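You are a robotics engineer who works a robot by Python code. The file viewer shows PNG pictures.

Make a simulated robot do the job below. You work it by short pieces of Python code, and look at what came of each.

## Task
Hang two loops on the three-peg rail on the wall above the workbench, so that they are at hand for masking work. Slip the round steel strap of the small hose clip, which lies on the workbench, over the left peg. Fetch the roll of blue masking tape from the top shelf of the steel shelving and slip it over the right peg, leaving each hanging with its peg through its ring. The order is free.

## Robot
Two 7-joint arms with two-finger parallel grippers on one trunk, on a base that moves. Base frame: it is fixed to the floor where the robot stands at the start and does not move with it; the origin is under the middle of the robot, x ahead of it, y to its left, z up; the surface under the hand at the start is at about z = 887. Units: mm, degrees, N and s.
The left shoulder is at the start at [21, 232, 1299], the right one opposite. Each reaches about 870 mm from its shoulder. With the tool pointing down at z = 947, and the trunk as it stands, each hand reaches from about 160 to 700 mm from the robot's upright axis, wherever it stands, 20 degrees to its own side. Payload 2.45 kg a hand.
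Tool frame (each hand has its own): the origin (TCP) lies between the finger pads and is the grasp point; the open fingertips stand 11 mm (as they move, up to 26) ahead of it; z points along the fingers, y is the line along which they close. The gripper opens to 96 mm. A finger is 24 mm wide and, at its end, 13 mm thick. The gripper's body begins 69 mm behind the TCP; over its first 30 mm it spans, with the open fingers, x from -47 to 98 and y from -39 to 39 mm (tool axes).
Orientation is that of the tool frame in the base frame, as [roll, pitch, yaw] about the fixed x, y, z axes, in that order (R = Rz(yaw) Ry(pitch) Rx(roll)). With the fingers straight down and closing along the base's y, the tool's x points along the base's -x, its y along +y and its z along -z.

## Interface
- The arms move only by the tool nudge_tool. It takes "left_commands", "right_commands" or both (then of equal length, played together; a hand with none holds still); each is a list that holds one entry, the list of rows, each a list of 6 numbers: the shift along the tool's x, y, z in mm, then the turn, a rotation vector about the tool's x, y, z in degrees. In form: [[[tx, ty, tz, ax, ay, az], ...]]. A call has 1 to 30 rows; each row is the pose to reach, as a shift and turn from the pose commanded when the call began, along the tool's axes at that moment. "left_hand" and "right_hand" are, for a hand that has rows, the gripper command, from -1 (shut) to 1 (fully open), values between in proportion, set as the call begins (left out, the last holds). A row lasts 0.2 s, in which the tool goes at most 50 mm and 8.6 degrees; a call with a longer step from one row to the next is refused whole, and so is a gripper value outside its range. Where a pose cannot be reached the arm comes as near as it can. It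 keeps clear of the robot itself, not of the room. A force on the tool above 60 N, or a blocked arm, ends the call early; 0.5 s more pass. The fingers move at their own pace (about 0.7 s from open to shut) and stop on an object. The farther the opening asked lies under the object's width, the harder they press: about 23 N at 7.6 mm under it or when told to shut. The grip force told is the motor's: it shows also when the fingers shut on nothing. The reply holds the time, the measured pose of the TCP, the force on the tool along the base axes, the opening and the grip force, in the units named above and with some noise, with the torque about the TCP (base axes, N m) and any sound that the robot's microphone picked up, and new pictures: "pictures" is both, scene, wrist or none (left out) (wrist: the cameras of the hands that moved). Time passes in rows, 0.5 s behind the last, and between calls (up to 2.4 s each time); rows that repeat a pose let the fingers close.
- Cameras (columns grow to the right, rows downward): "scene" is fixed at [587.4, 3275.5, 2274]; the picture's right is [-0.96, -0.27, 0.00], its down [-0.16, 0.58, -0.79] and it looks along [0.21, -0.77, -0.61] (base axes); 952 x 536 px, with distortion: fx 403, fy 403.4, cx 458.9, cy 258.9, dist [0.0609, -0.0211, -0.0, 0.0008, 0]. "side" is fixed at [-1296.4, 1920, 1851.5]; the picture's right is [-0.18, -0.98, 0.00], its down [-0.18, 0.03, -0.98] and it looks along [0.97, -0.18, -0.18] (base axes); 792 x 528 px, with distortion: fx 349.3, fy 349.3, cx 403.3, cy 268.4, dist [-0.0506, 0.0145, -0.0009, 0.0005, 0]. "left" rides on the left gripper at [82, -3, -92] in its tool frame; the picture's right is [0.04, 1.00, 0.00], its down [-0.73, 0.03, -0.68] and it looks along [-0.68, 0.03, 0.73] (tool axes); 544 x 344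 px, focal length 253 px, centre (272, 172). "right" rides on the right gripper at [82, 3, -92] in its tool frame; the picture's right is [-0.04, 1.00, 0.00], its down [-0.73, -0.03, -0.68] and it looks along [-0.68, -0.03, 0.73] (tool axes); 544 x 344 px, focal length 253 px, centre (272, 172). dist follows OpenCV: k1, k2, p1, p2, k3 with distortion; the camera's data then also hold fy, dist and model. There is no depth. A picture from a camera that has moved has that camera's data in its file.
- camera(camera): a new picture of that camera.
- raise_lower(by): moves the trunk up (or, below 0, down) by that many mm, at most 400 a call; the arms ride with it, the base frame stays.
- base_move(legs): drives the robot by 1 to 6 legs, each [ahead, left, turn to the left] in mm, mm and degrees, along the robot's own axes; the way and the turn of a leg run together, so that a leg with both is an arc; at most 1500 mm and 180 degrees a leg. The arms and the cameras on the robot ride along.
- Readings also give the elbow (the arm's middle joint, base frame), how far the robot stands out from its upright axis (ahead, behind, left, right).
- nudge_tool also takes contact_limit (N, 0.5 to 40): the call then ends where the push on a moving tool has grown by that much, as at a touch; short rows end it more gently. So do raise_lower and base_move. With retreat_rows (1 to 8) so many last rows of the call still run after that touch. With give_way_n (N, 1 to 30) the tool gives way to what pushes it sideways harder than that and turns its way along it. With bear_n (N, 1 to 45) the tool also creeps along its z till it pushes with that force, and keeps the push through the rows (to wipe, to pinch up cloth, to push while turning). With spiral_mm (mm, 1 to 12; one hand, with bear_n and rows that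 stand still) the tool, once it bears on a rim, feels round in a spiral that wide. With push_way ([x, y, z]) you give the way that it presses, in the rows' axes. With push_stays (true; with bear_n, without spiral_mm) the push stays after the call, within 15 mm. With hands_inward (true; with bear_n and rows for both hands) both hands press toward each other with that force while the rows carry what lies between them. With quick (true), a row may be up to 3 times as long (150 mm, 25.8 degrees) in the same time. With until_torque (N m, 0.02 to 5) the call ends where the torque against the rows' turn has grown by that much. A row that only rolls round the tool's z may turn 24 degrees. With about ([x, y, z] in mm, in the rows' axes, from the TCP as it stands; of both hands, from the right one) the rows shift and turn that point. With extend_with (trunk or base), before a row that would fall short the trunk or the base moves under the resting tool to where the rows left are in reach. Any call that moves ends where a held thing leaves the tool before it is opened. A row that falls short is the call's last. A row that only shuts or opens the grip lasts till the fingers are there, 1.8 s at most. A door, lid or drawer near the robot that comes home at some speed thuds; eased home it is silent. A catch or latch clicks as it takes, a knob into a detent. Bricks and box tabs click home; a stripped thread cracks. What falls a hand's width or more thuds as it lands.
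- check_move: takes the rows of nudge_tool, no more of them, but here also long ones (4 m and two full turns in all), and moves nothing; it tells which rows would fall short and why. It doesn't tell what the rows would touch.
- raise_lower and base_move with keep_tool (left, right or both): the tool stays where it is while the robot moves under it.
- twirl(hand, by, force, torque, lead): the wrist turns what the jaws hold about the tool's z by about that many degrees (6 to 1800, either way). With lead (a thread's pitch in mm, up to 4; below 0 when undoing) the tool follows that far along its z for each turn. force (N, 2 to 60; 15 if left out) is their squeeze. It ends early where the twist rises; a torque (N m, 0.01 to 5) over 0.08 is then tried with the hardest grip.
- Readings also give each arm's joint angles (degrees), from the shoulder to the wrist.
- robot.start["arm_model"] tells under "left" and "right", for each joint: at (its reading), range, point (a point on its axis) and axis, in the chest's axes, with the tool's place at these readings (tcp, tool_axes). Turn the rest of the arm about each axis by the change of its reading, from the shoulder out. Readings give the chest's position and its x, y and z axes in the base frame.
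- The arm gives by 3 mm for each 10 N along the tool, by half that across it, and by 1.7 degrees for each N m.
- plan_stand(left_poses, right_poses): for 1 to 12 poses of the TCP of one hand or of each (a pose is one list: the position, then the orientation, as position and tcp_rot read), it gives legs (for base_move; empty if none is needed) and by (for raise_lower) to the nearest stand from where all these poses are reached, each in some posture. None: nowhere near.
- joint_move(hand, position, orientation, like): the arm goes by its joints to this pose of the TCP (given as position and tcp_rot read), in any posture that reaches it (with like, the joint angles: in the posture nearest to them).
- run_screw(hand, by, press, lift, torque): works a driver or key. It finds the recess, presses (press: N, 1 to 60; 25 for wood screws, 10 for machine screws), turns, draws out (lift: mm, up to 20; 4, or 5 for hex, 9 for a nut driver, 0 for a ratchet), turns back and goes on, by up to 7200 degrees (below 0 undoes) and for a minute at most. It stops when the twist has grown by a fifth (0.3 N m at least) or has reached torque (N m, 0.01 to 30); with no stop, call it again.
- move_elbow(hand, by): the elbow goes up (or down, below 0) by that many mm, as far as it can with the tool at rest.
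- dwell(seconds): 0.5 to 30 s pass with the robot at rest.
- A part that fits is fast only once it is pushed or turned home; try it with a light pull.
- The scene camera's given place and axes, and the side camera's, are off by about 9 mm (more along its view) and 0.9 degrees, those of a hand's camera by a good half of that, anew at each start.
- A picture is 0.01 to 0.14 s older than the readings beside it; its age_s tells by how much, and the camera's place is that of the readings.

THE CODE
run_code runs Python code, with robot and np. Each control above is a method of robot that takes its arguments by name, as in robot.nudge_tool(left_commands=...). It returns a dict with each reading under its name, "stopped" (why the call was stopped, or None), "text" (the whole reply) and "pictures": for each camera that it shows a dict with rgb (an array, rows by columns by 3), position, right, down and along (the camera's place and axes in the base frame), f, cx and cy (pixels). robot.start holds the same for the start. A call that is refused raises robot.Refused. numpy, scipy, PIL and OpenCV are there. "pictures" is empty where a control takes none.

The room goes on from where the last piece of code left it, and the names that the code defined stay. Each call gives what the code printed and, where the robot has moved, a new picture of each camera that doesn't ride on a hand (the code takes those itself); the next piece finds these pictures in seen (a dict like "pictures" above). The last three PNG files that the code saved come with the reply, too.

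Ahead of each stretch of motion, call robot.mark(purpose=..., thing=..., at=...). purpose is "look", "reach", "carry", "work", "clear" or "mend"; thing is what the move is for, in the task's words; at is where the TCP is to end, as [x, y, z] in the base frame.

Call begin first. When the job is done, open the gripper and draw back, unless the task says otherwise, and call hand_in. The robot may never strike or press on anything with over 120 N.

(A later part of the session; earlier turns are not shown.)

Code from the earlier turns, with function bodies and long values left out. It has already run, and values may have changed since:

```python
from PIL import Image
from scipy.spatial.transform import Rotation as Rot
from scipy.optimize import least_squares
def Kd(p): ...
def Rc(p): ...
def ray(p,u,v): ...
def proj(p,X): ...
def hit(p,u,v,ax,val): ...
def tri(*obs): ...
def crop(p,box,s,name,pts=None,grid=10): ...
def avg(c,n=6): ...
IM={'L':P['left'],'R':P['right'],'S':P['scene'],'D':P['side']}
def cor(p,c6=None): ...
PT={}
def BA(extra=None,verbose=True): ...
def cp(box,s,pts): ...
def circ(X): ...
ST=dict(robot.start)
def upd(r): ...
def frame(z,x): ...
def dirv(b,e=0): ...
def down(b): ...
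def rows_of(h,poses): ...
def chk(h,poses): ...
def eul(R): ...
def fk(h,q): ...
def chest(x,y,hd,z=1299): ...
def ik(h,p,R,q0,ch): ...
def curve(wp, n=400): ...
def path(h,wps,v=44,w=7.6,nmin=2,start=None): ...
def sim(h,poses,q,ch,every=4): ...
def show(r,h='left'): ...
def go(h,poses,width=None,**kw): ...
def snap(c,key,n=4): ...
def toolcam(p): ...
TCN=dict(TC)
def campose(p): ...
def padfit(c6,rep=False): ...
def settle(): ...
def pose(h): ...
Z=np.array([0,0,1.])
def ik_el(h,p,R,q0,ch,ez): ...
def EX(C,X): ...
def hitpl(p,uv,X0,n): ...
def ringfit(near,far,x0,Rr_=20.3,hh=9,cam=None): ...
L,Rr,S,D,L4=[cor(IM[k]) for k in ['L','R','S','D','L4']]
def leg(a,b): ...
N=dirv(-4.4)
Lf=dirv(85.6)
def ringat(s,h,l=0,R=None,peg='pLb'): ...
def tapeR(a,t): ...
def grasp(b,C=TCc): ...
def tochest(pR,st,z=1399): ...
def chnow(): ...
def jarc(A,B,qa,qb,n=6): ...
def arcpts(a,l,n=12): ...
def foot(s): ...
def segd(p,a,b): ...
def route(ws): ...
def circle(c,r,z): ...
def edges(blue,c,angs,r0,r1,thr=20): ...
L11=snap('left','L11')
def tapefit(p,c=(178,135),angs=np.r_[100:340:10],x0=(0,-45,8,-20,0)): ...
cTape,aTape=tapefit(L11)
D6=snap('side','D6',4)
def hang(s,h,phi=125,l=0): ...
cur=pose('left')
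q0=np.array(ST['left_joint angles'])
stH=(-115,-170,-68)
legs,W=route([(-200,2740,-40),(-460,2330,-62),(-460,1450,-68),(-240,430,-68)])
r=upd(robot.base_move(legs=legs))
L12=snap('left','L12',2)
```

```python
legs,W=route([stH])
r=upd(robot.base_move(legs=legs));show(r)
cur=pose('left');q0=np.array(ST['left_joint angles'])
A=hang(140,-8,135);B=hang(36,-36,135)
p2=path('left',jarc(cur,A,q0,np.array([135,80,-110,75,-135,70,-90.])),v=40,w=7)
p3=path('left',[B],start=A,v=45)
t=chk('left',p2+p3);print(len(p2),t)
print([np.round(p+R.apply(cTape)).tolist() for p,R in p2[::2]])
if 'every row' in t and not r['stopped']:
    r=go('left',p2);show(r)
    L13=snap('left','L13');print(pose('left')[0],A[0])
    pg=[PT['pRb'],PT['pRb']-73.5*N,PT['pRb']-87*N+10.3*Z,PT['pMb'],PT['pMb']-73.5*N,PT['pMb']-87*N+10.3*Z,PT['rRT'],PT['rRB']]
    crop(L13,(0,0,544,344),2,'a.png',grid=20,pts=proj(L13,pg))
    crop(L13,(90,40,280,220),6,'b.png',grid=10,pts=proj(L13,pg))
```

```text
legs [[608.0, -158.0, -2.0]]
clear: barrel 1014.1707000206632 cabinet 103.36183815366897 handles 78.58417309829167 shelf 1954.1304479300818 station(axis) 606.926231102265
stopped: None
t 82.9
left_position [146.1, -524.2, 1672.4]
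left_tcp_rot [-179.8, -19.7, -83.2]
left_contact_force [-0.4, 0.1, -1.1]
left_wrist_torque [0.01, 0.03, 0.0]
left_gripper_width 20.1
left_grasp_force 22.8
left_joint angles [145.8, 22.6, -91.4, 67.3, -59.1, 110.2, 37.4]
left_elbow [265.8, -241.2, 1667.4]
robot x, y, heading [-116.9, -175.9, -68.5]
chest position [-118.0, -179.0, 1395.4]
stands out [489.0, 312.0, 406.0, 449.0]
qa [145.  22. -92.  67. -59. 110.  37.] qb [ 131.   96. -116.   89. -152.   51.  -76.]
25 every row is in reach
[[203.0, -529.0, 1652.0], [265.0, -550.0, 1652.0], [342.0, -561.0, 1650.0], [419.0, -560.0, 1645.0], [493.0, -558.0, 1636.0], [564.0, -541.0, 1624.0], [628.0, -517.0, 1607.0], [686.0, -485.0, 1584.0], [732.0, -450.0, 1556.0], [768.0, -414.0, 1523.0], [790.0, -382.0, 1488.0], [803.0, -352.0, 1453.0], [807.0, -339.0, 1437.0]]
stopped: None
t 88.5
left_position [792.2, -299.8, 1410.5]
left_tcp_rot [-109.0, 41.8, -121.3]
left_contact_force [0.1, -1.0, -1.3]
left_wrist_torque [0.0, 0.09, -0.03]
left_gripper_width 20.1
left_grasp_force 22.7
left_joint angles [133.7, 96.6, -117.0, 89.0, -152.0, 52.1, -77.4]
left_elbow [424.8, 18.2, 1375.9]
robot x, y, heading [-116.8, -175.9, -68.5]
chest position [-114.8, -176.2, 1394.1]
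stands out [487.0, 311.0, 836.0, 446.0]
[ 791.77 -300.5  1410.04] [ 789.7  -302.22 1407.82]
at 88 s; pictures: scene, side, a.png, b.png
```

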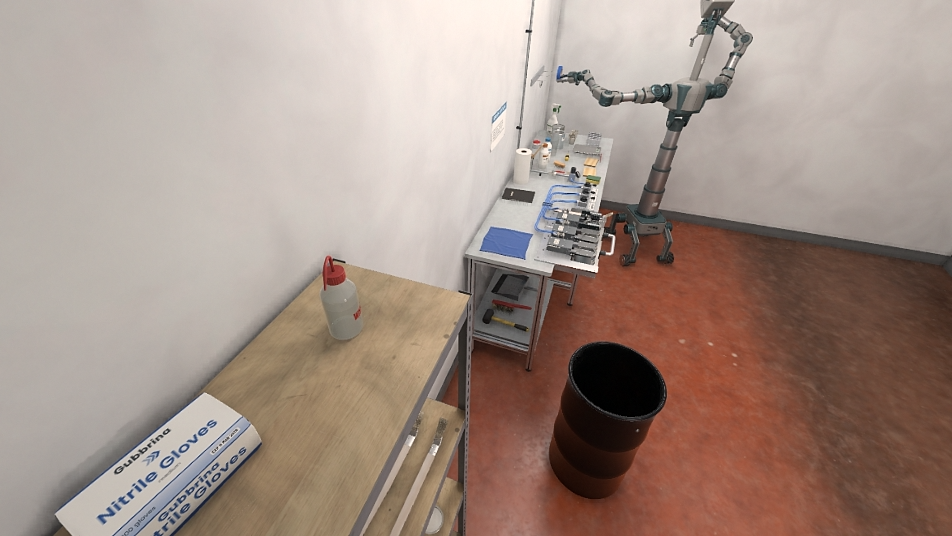

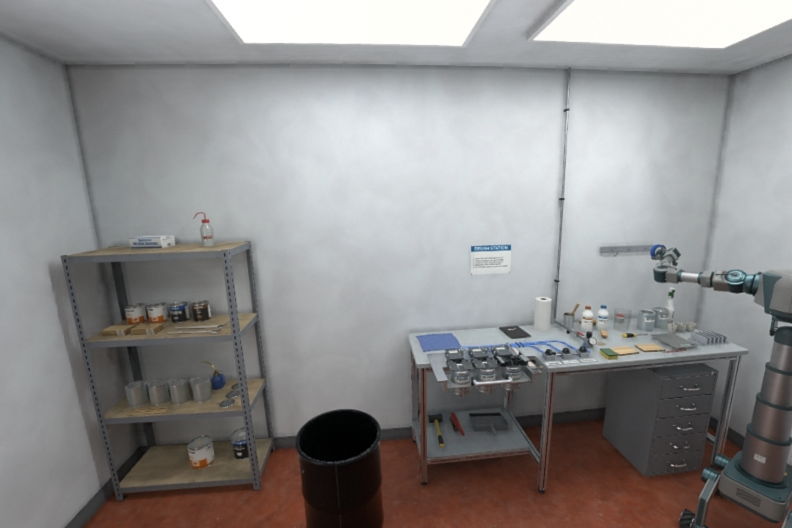

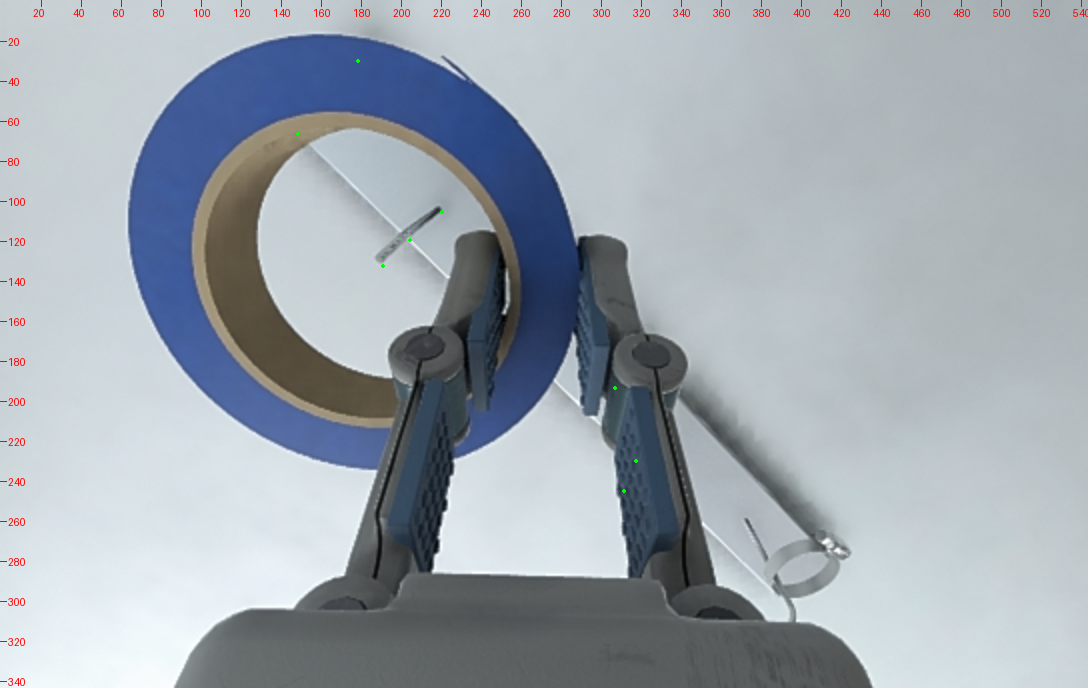

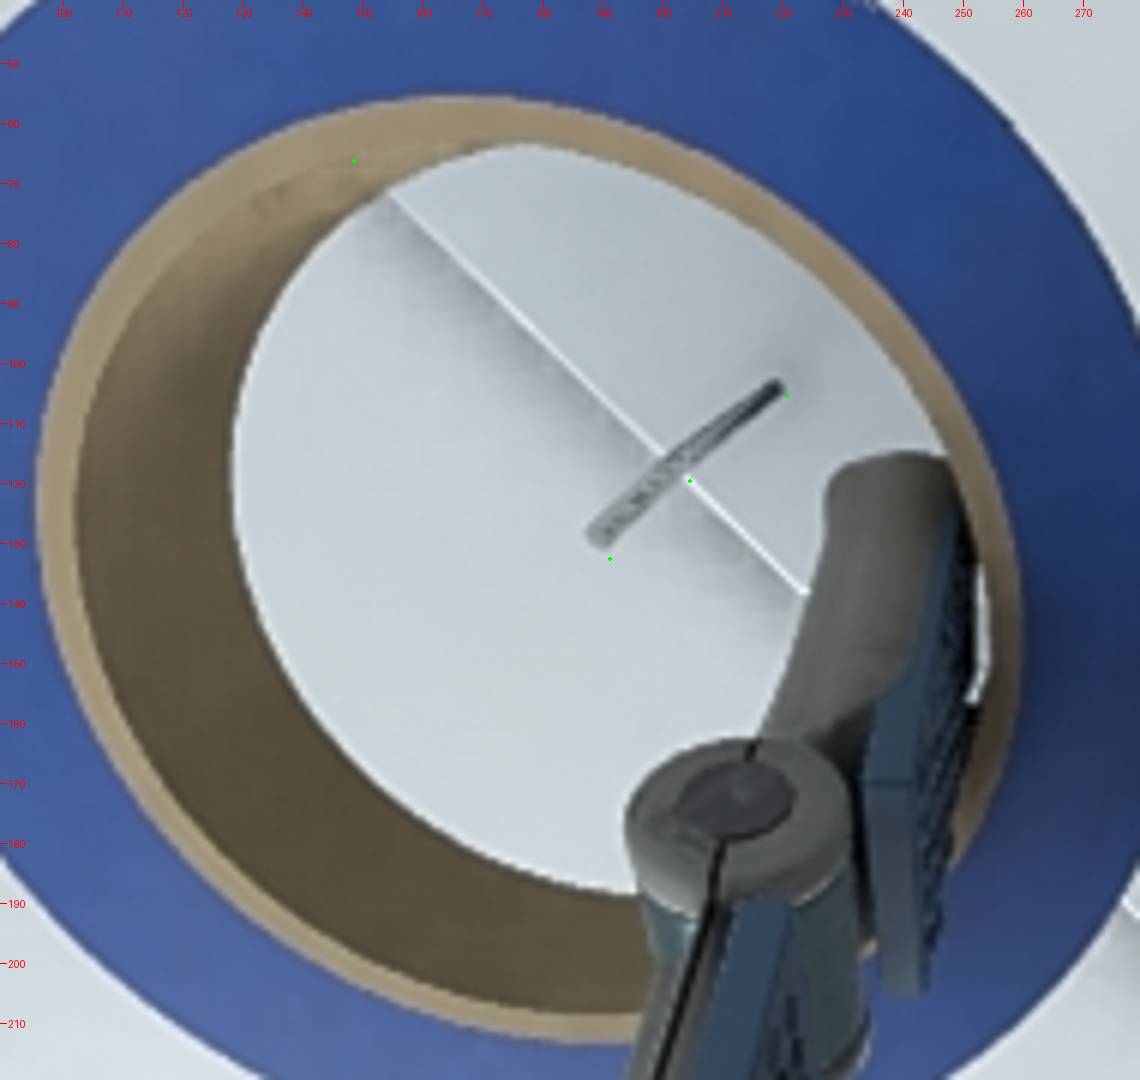

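```python
ins=path('left',[hang(105,-10,135,-2.3),hang(58,-12,135,-2.3),hang(36,-36,135,-2.3)],v=9)
t=chk('left',ins);print(len(ins),t)
if 'every row' in t:
    r=go('left',ins,contact_limit=3.5);show(r)
    L14=snap('left','L14');p0,R0=pose('left');c=p0+R0.apply(cTape)-PT['pRb'];print('tape s,l,h',-c@N,c@Lf,c[2])
    crop(L14,(0,0,544,344),2,'a.png',grid=20,pts=proj(L14,pg))
```

```text
15 every row is in reach
stopped: None
t 93.7
left_position [893.9, -310.5, 1380.8]
left_tcp_rot [-108.4, 41.5, -121.7]
left_contact_force [0.1, 1.0, 2.6]
left_wrist_torque [-0.11, 0.0, 0.04]
left_gripper_width 20.1
left_grasp_force 23.1
left_joint angles [121.0, 80.9, -122.1, 55.4, -140.6, 26.8, -75.4]
left_elbow [445.5, -54.8, 1422.7]
robot x, y, heading [-116.8, -176.0, -68.5]
chest position [-115.1, -176.2, 1394.2]
stands out [536.0, 311.0, 926.0, 447.0]
tape s,l,h 36.605769412539736 -1.3593399991535504 -34.71640476260177
at 94 s; pictures: scene, side, a.png
```

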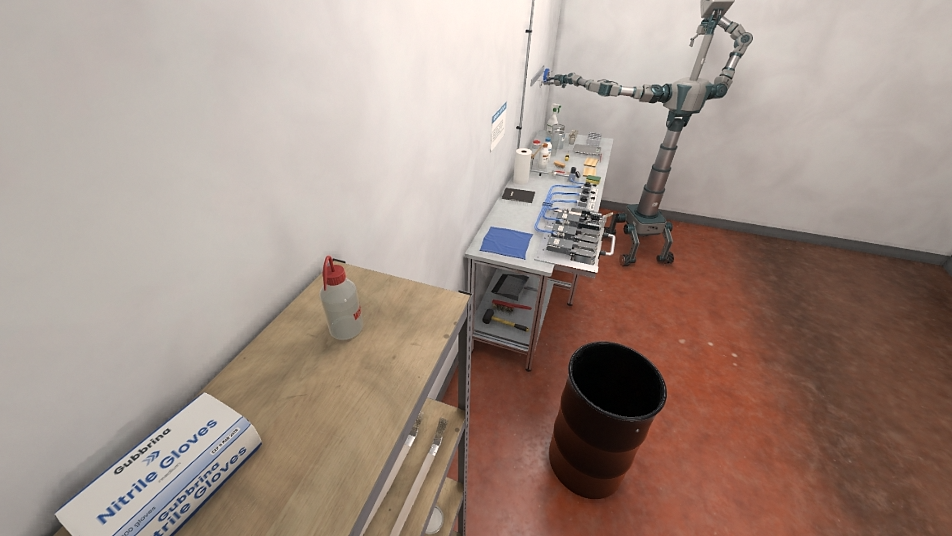

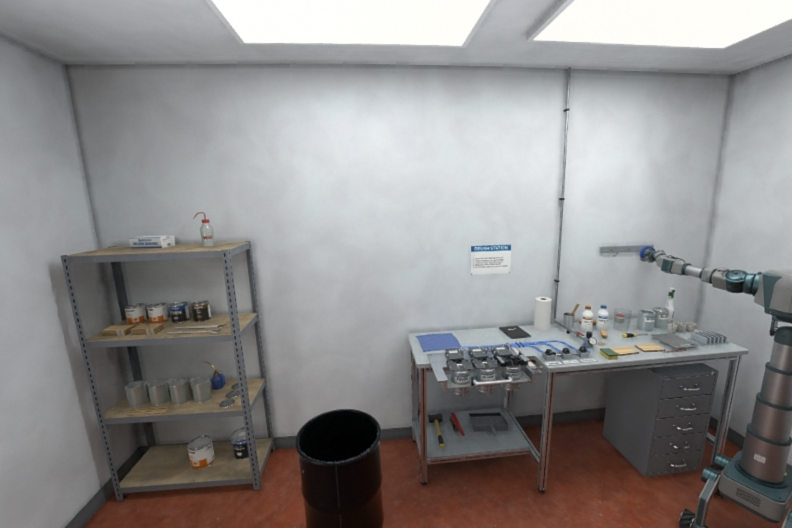

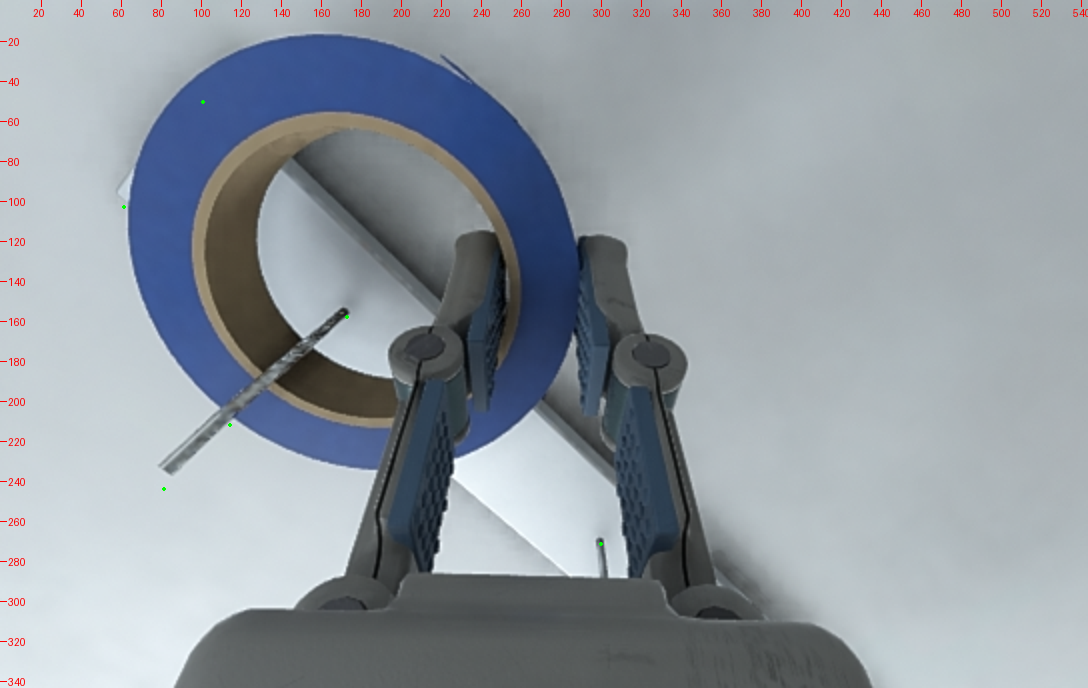

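```python
cur=pose('left');end=(cur[0]-200*N,cur[1])
t=chk('left',path('left',[end],v=28));print(t)
robot.mark(purpose='clear',thing='roll of blue masking tape',at=[float(v) for v in end[0]])
r=upd(robot.nudge_tool(left_commands=[[[0,0,0,0,0,0]]],left_hand=2*48/96-1));show(r)
L15=snap('left','L15',1);crop(L15,(0,0,544,344),2,'b.png',grid=0)
if 'every row' in t and r['left_gripper_width']>44 and np.linalg.norm(r['left_contact_force'])<3:
    cur=pose('left');r=go('left',path('left',[(cur[0]-200*N,cur[1])],v=28));print(r['text'])
    L16=snap('left','L16',2);crop(L16,(0,0,544,344),2,'a.png',grid=0)
    S8=snap('scene','S8',4);crop(S8,(515,50,595,105),14,'c.png')
```

```text
every row is in reach
stopped: None
t 95.3
left_position [892.8, -310.7, 1379.7]
left_tcp_rot [-109.0, 41.7, -122.0]
left_contact_force [0.5, 0.6, 0.1]
left_wrist_torque [0.02, 0.0, 0.02]
left_gripper_width 48.0
left_grasp_force 0.0
left_joint angles [121.3, 81.2, -121.9, 56.1, -140.6, 27.7, -76.1]
left_elbow [442.7, -54.9, 1425.1]
robot x, y, heading [-116.8, -176.0, -68.5]
chest position [-114.7, -176.3, 1394.1]
stands out [543.0, 311.0, 928.0, 446.0]
t: 97.8
left_position: [692.3, -298.0, 1378.3]
left_tcp_rot: [-108.8, 41.9, -121.9]
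left_contact_force: [-0.5, -0.5, 0.4]
left_wrist_torque: [-0.06, 0.01, 0.02]
left_gripper_width: 48.0
left_grasp_force: 0.1
left_joint angles: [127.0, 105.9, -112.7, 113.2, -159.7, 64.5, -68.6]
left_elbow: [399.1, 63.0, 1347.5]
right_position: [-155.9, -555.0, 1640.3]
right_tcp_rot: [180.0, -0.1, 111.5]
right_contact_force: [-0.2, -0.6, -1.0]
right_wrist_torque: [0.01, 0.03, 0.0]
right_gripper_width: 95.9
right_grasp_force: 0.0
right_joint angles: [160.2, 27.9, -116.3, 76.8, -33.3, 115.3, -132.5]
right_elbow: [-413.4, -438.6, 1689.1]
left joints allow a turn about the tool's z of: [110.0, -260.0]
trunk travel left (down, up): [-564.0, 3.0]
robot x, y, heading: [-116.8, -175.9, -68.5]
stands out: [457.0, 312.0, 746.0, 446.0]
chest position: [-115.6, -175.8, 1395.3]
chest axes: [[0.3671, -0.9302, -0.0012], [0.9302, 0.3671, -0.0023], [0.0026, -0.0003, 1.0]]
at 98 s; pictures: scene, side, b.png, a.png, c.png
```

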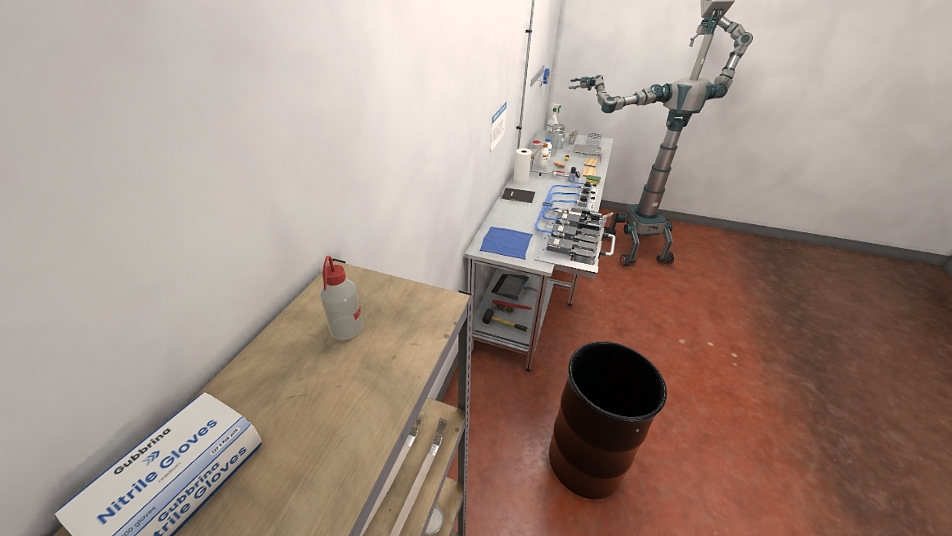

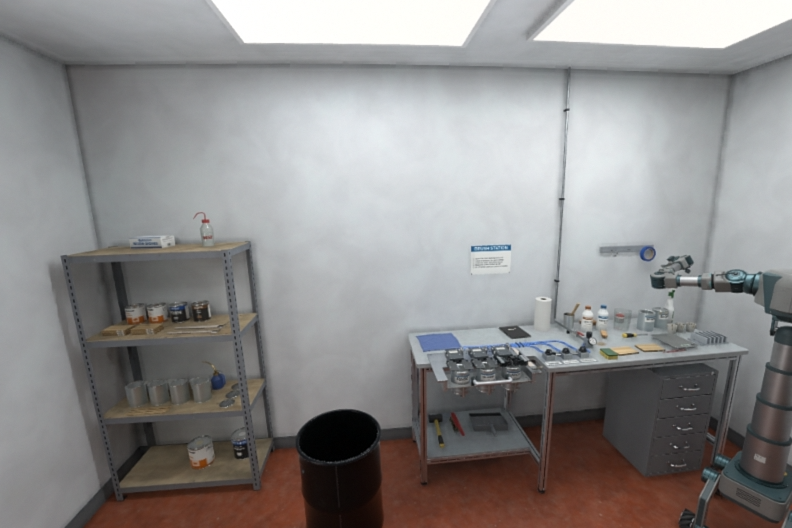

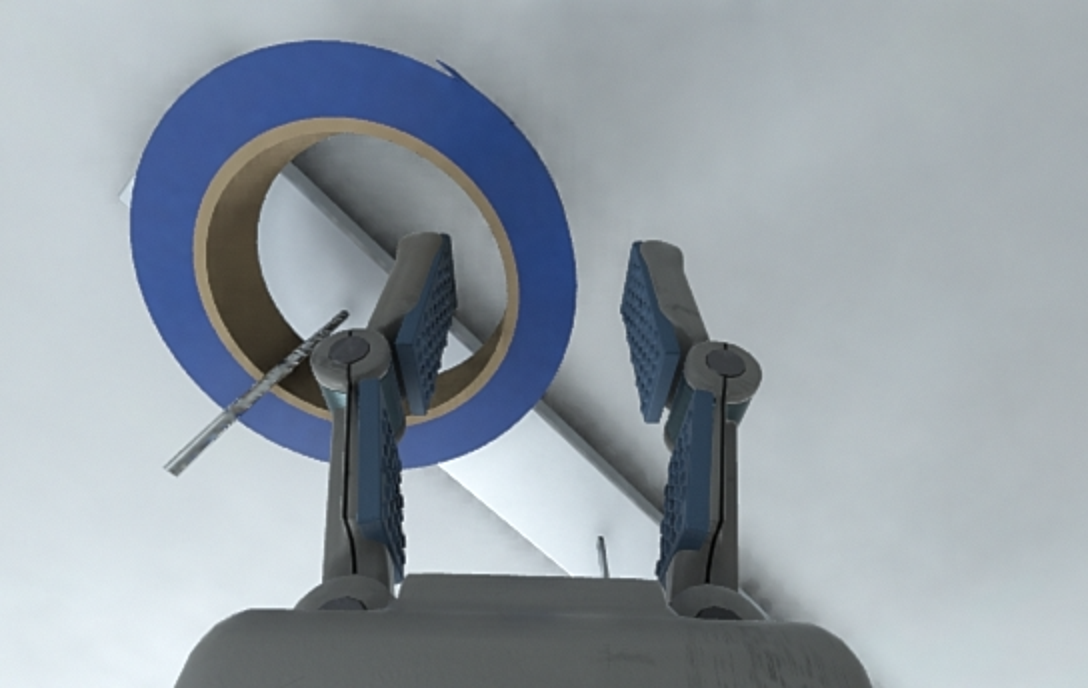

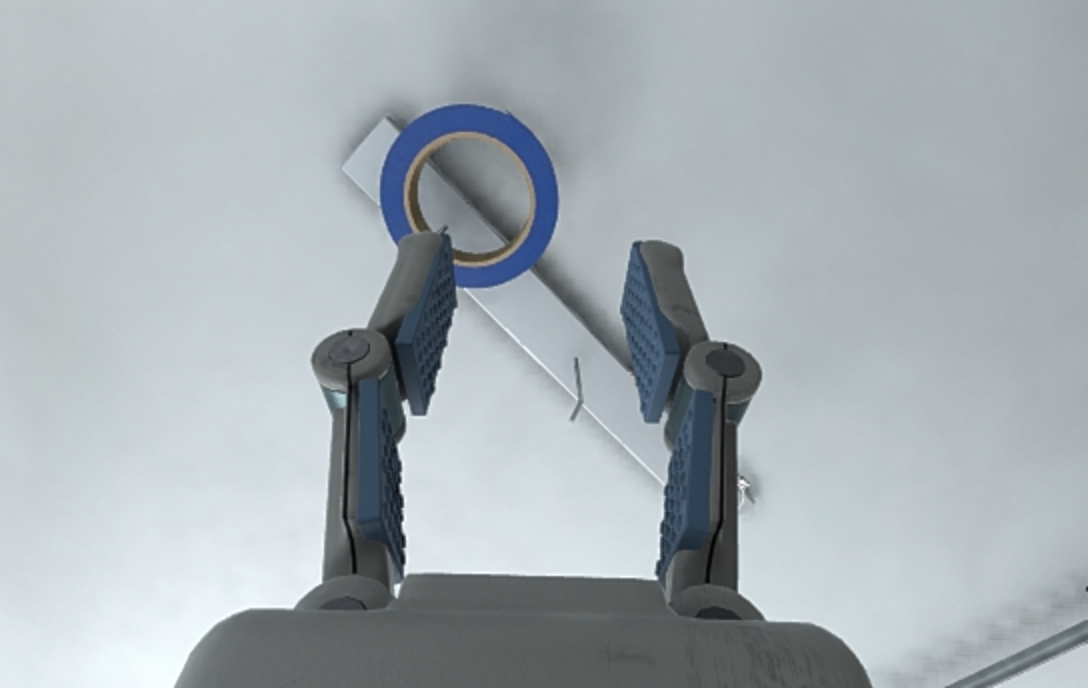

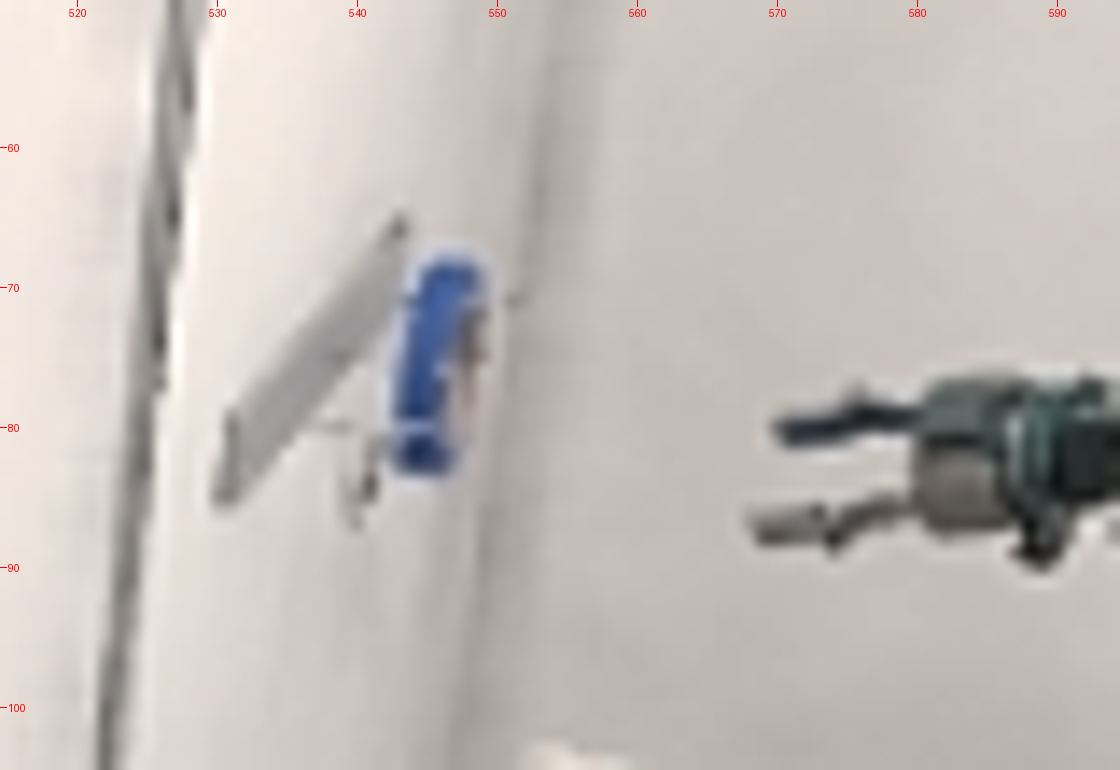

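```python
D8=snap('side','D8',6)
for a_,b_,n in((D8,IM['D'],'a.png'),(S8,IM['S'],'b.png')):
    A_=a_['rgb'].astype(float);B_=b_['rgb'].astype(float);A_*=np.median(B_/(A_+1),axis=(0,1))
    d=np.clip(np.abs(A_-B_).max(2)*4,0,255).astype(np.uint8);im=Image.fromarray(d);im.resize((int(im.width*1.5),int(im.height*1.5))).save(n)
crop(D8,(585,230,675,275),12,'c.png')
```

```text
at 98 s; pictures: a.png, b.png, c.png
```

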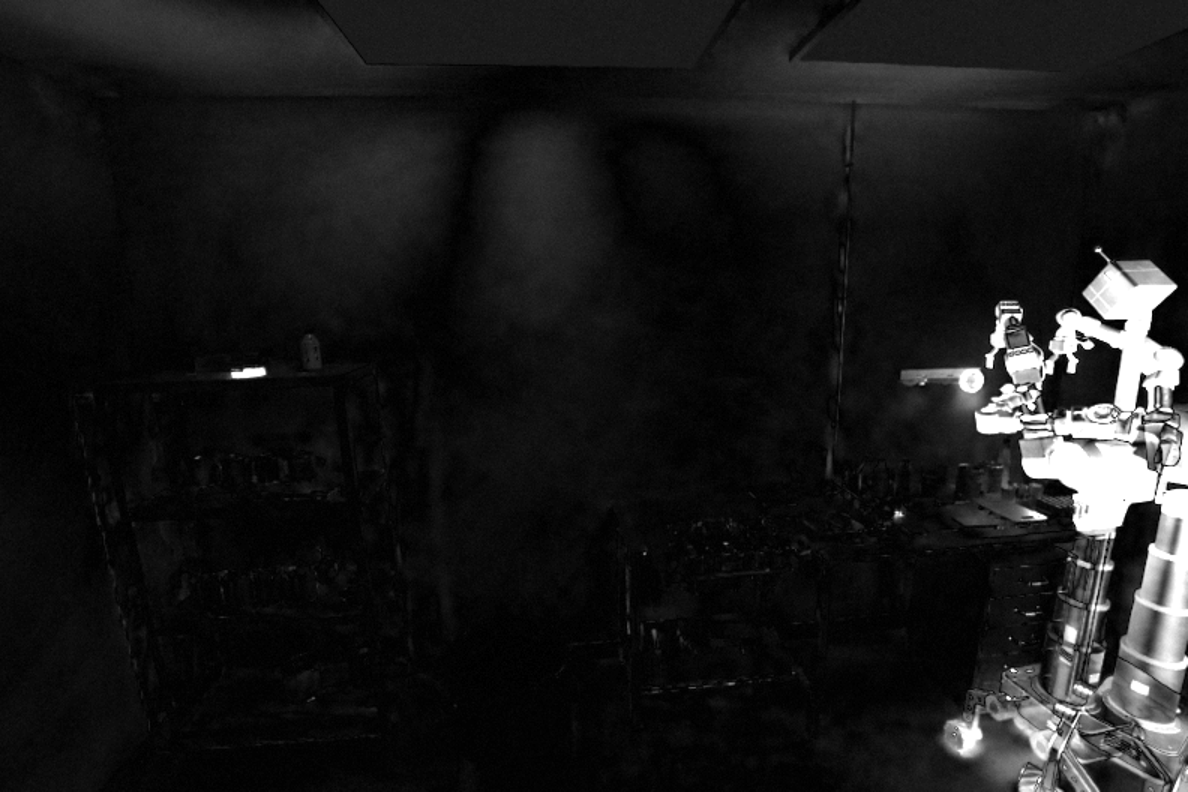

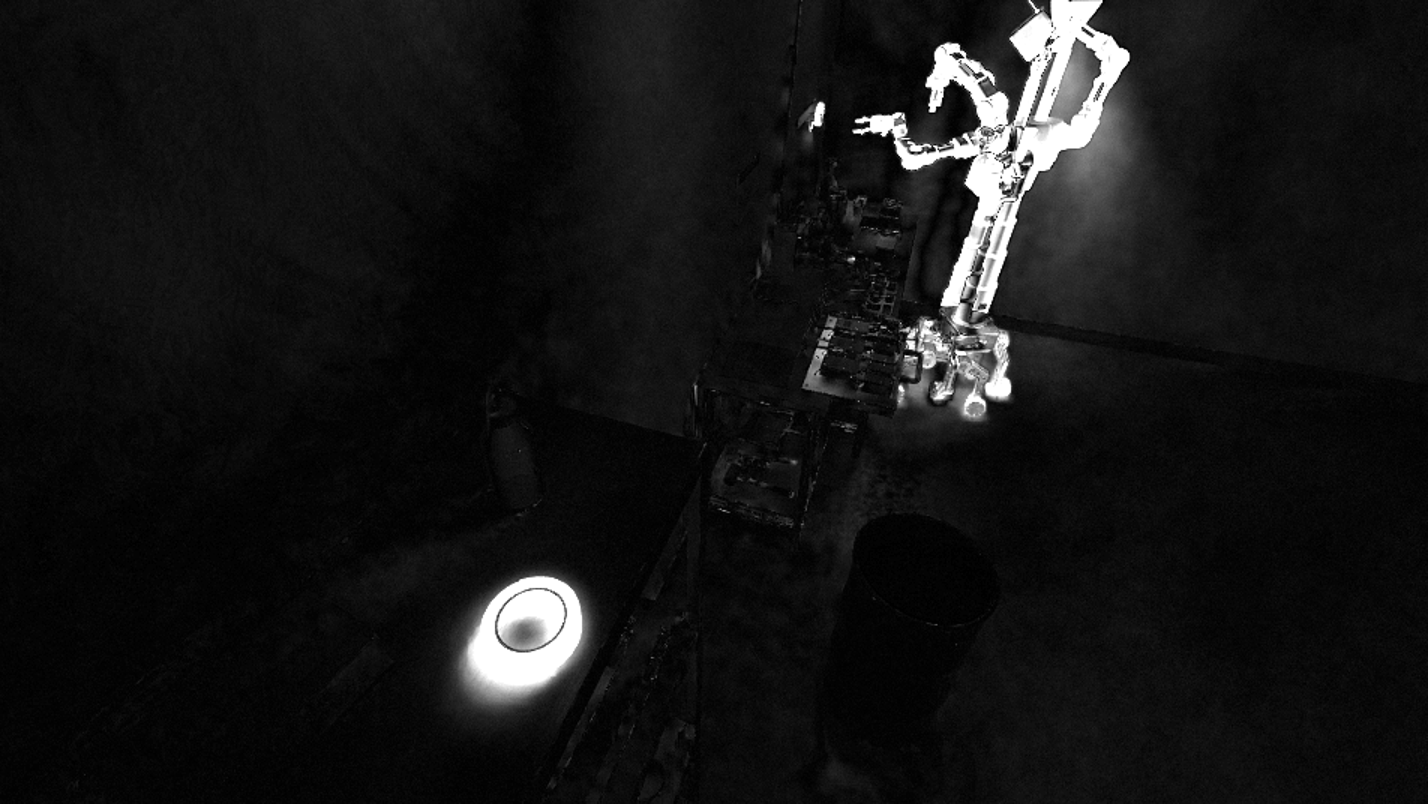

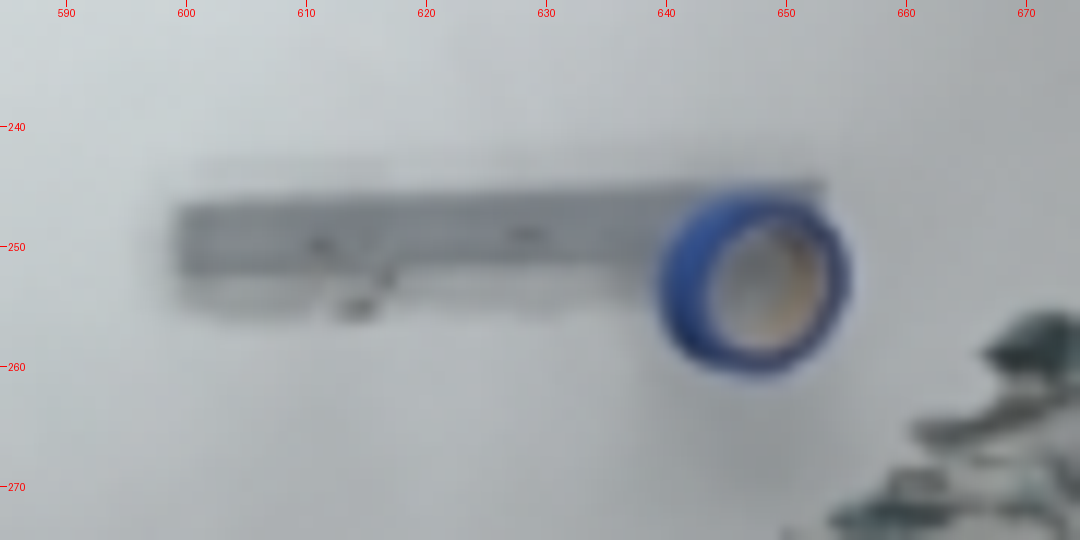

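Request:
hand_in()

```text
Handed in.
```

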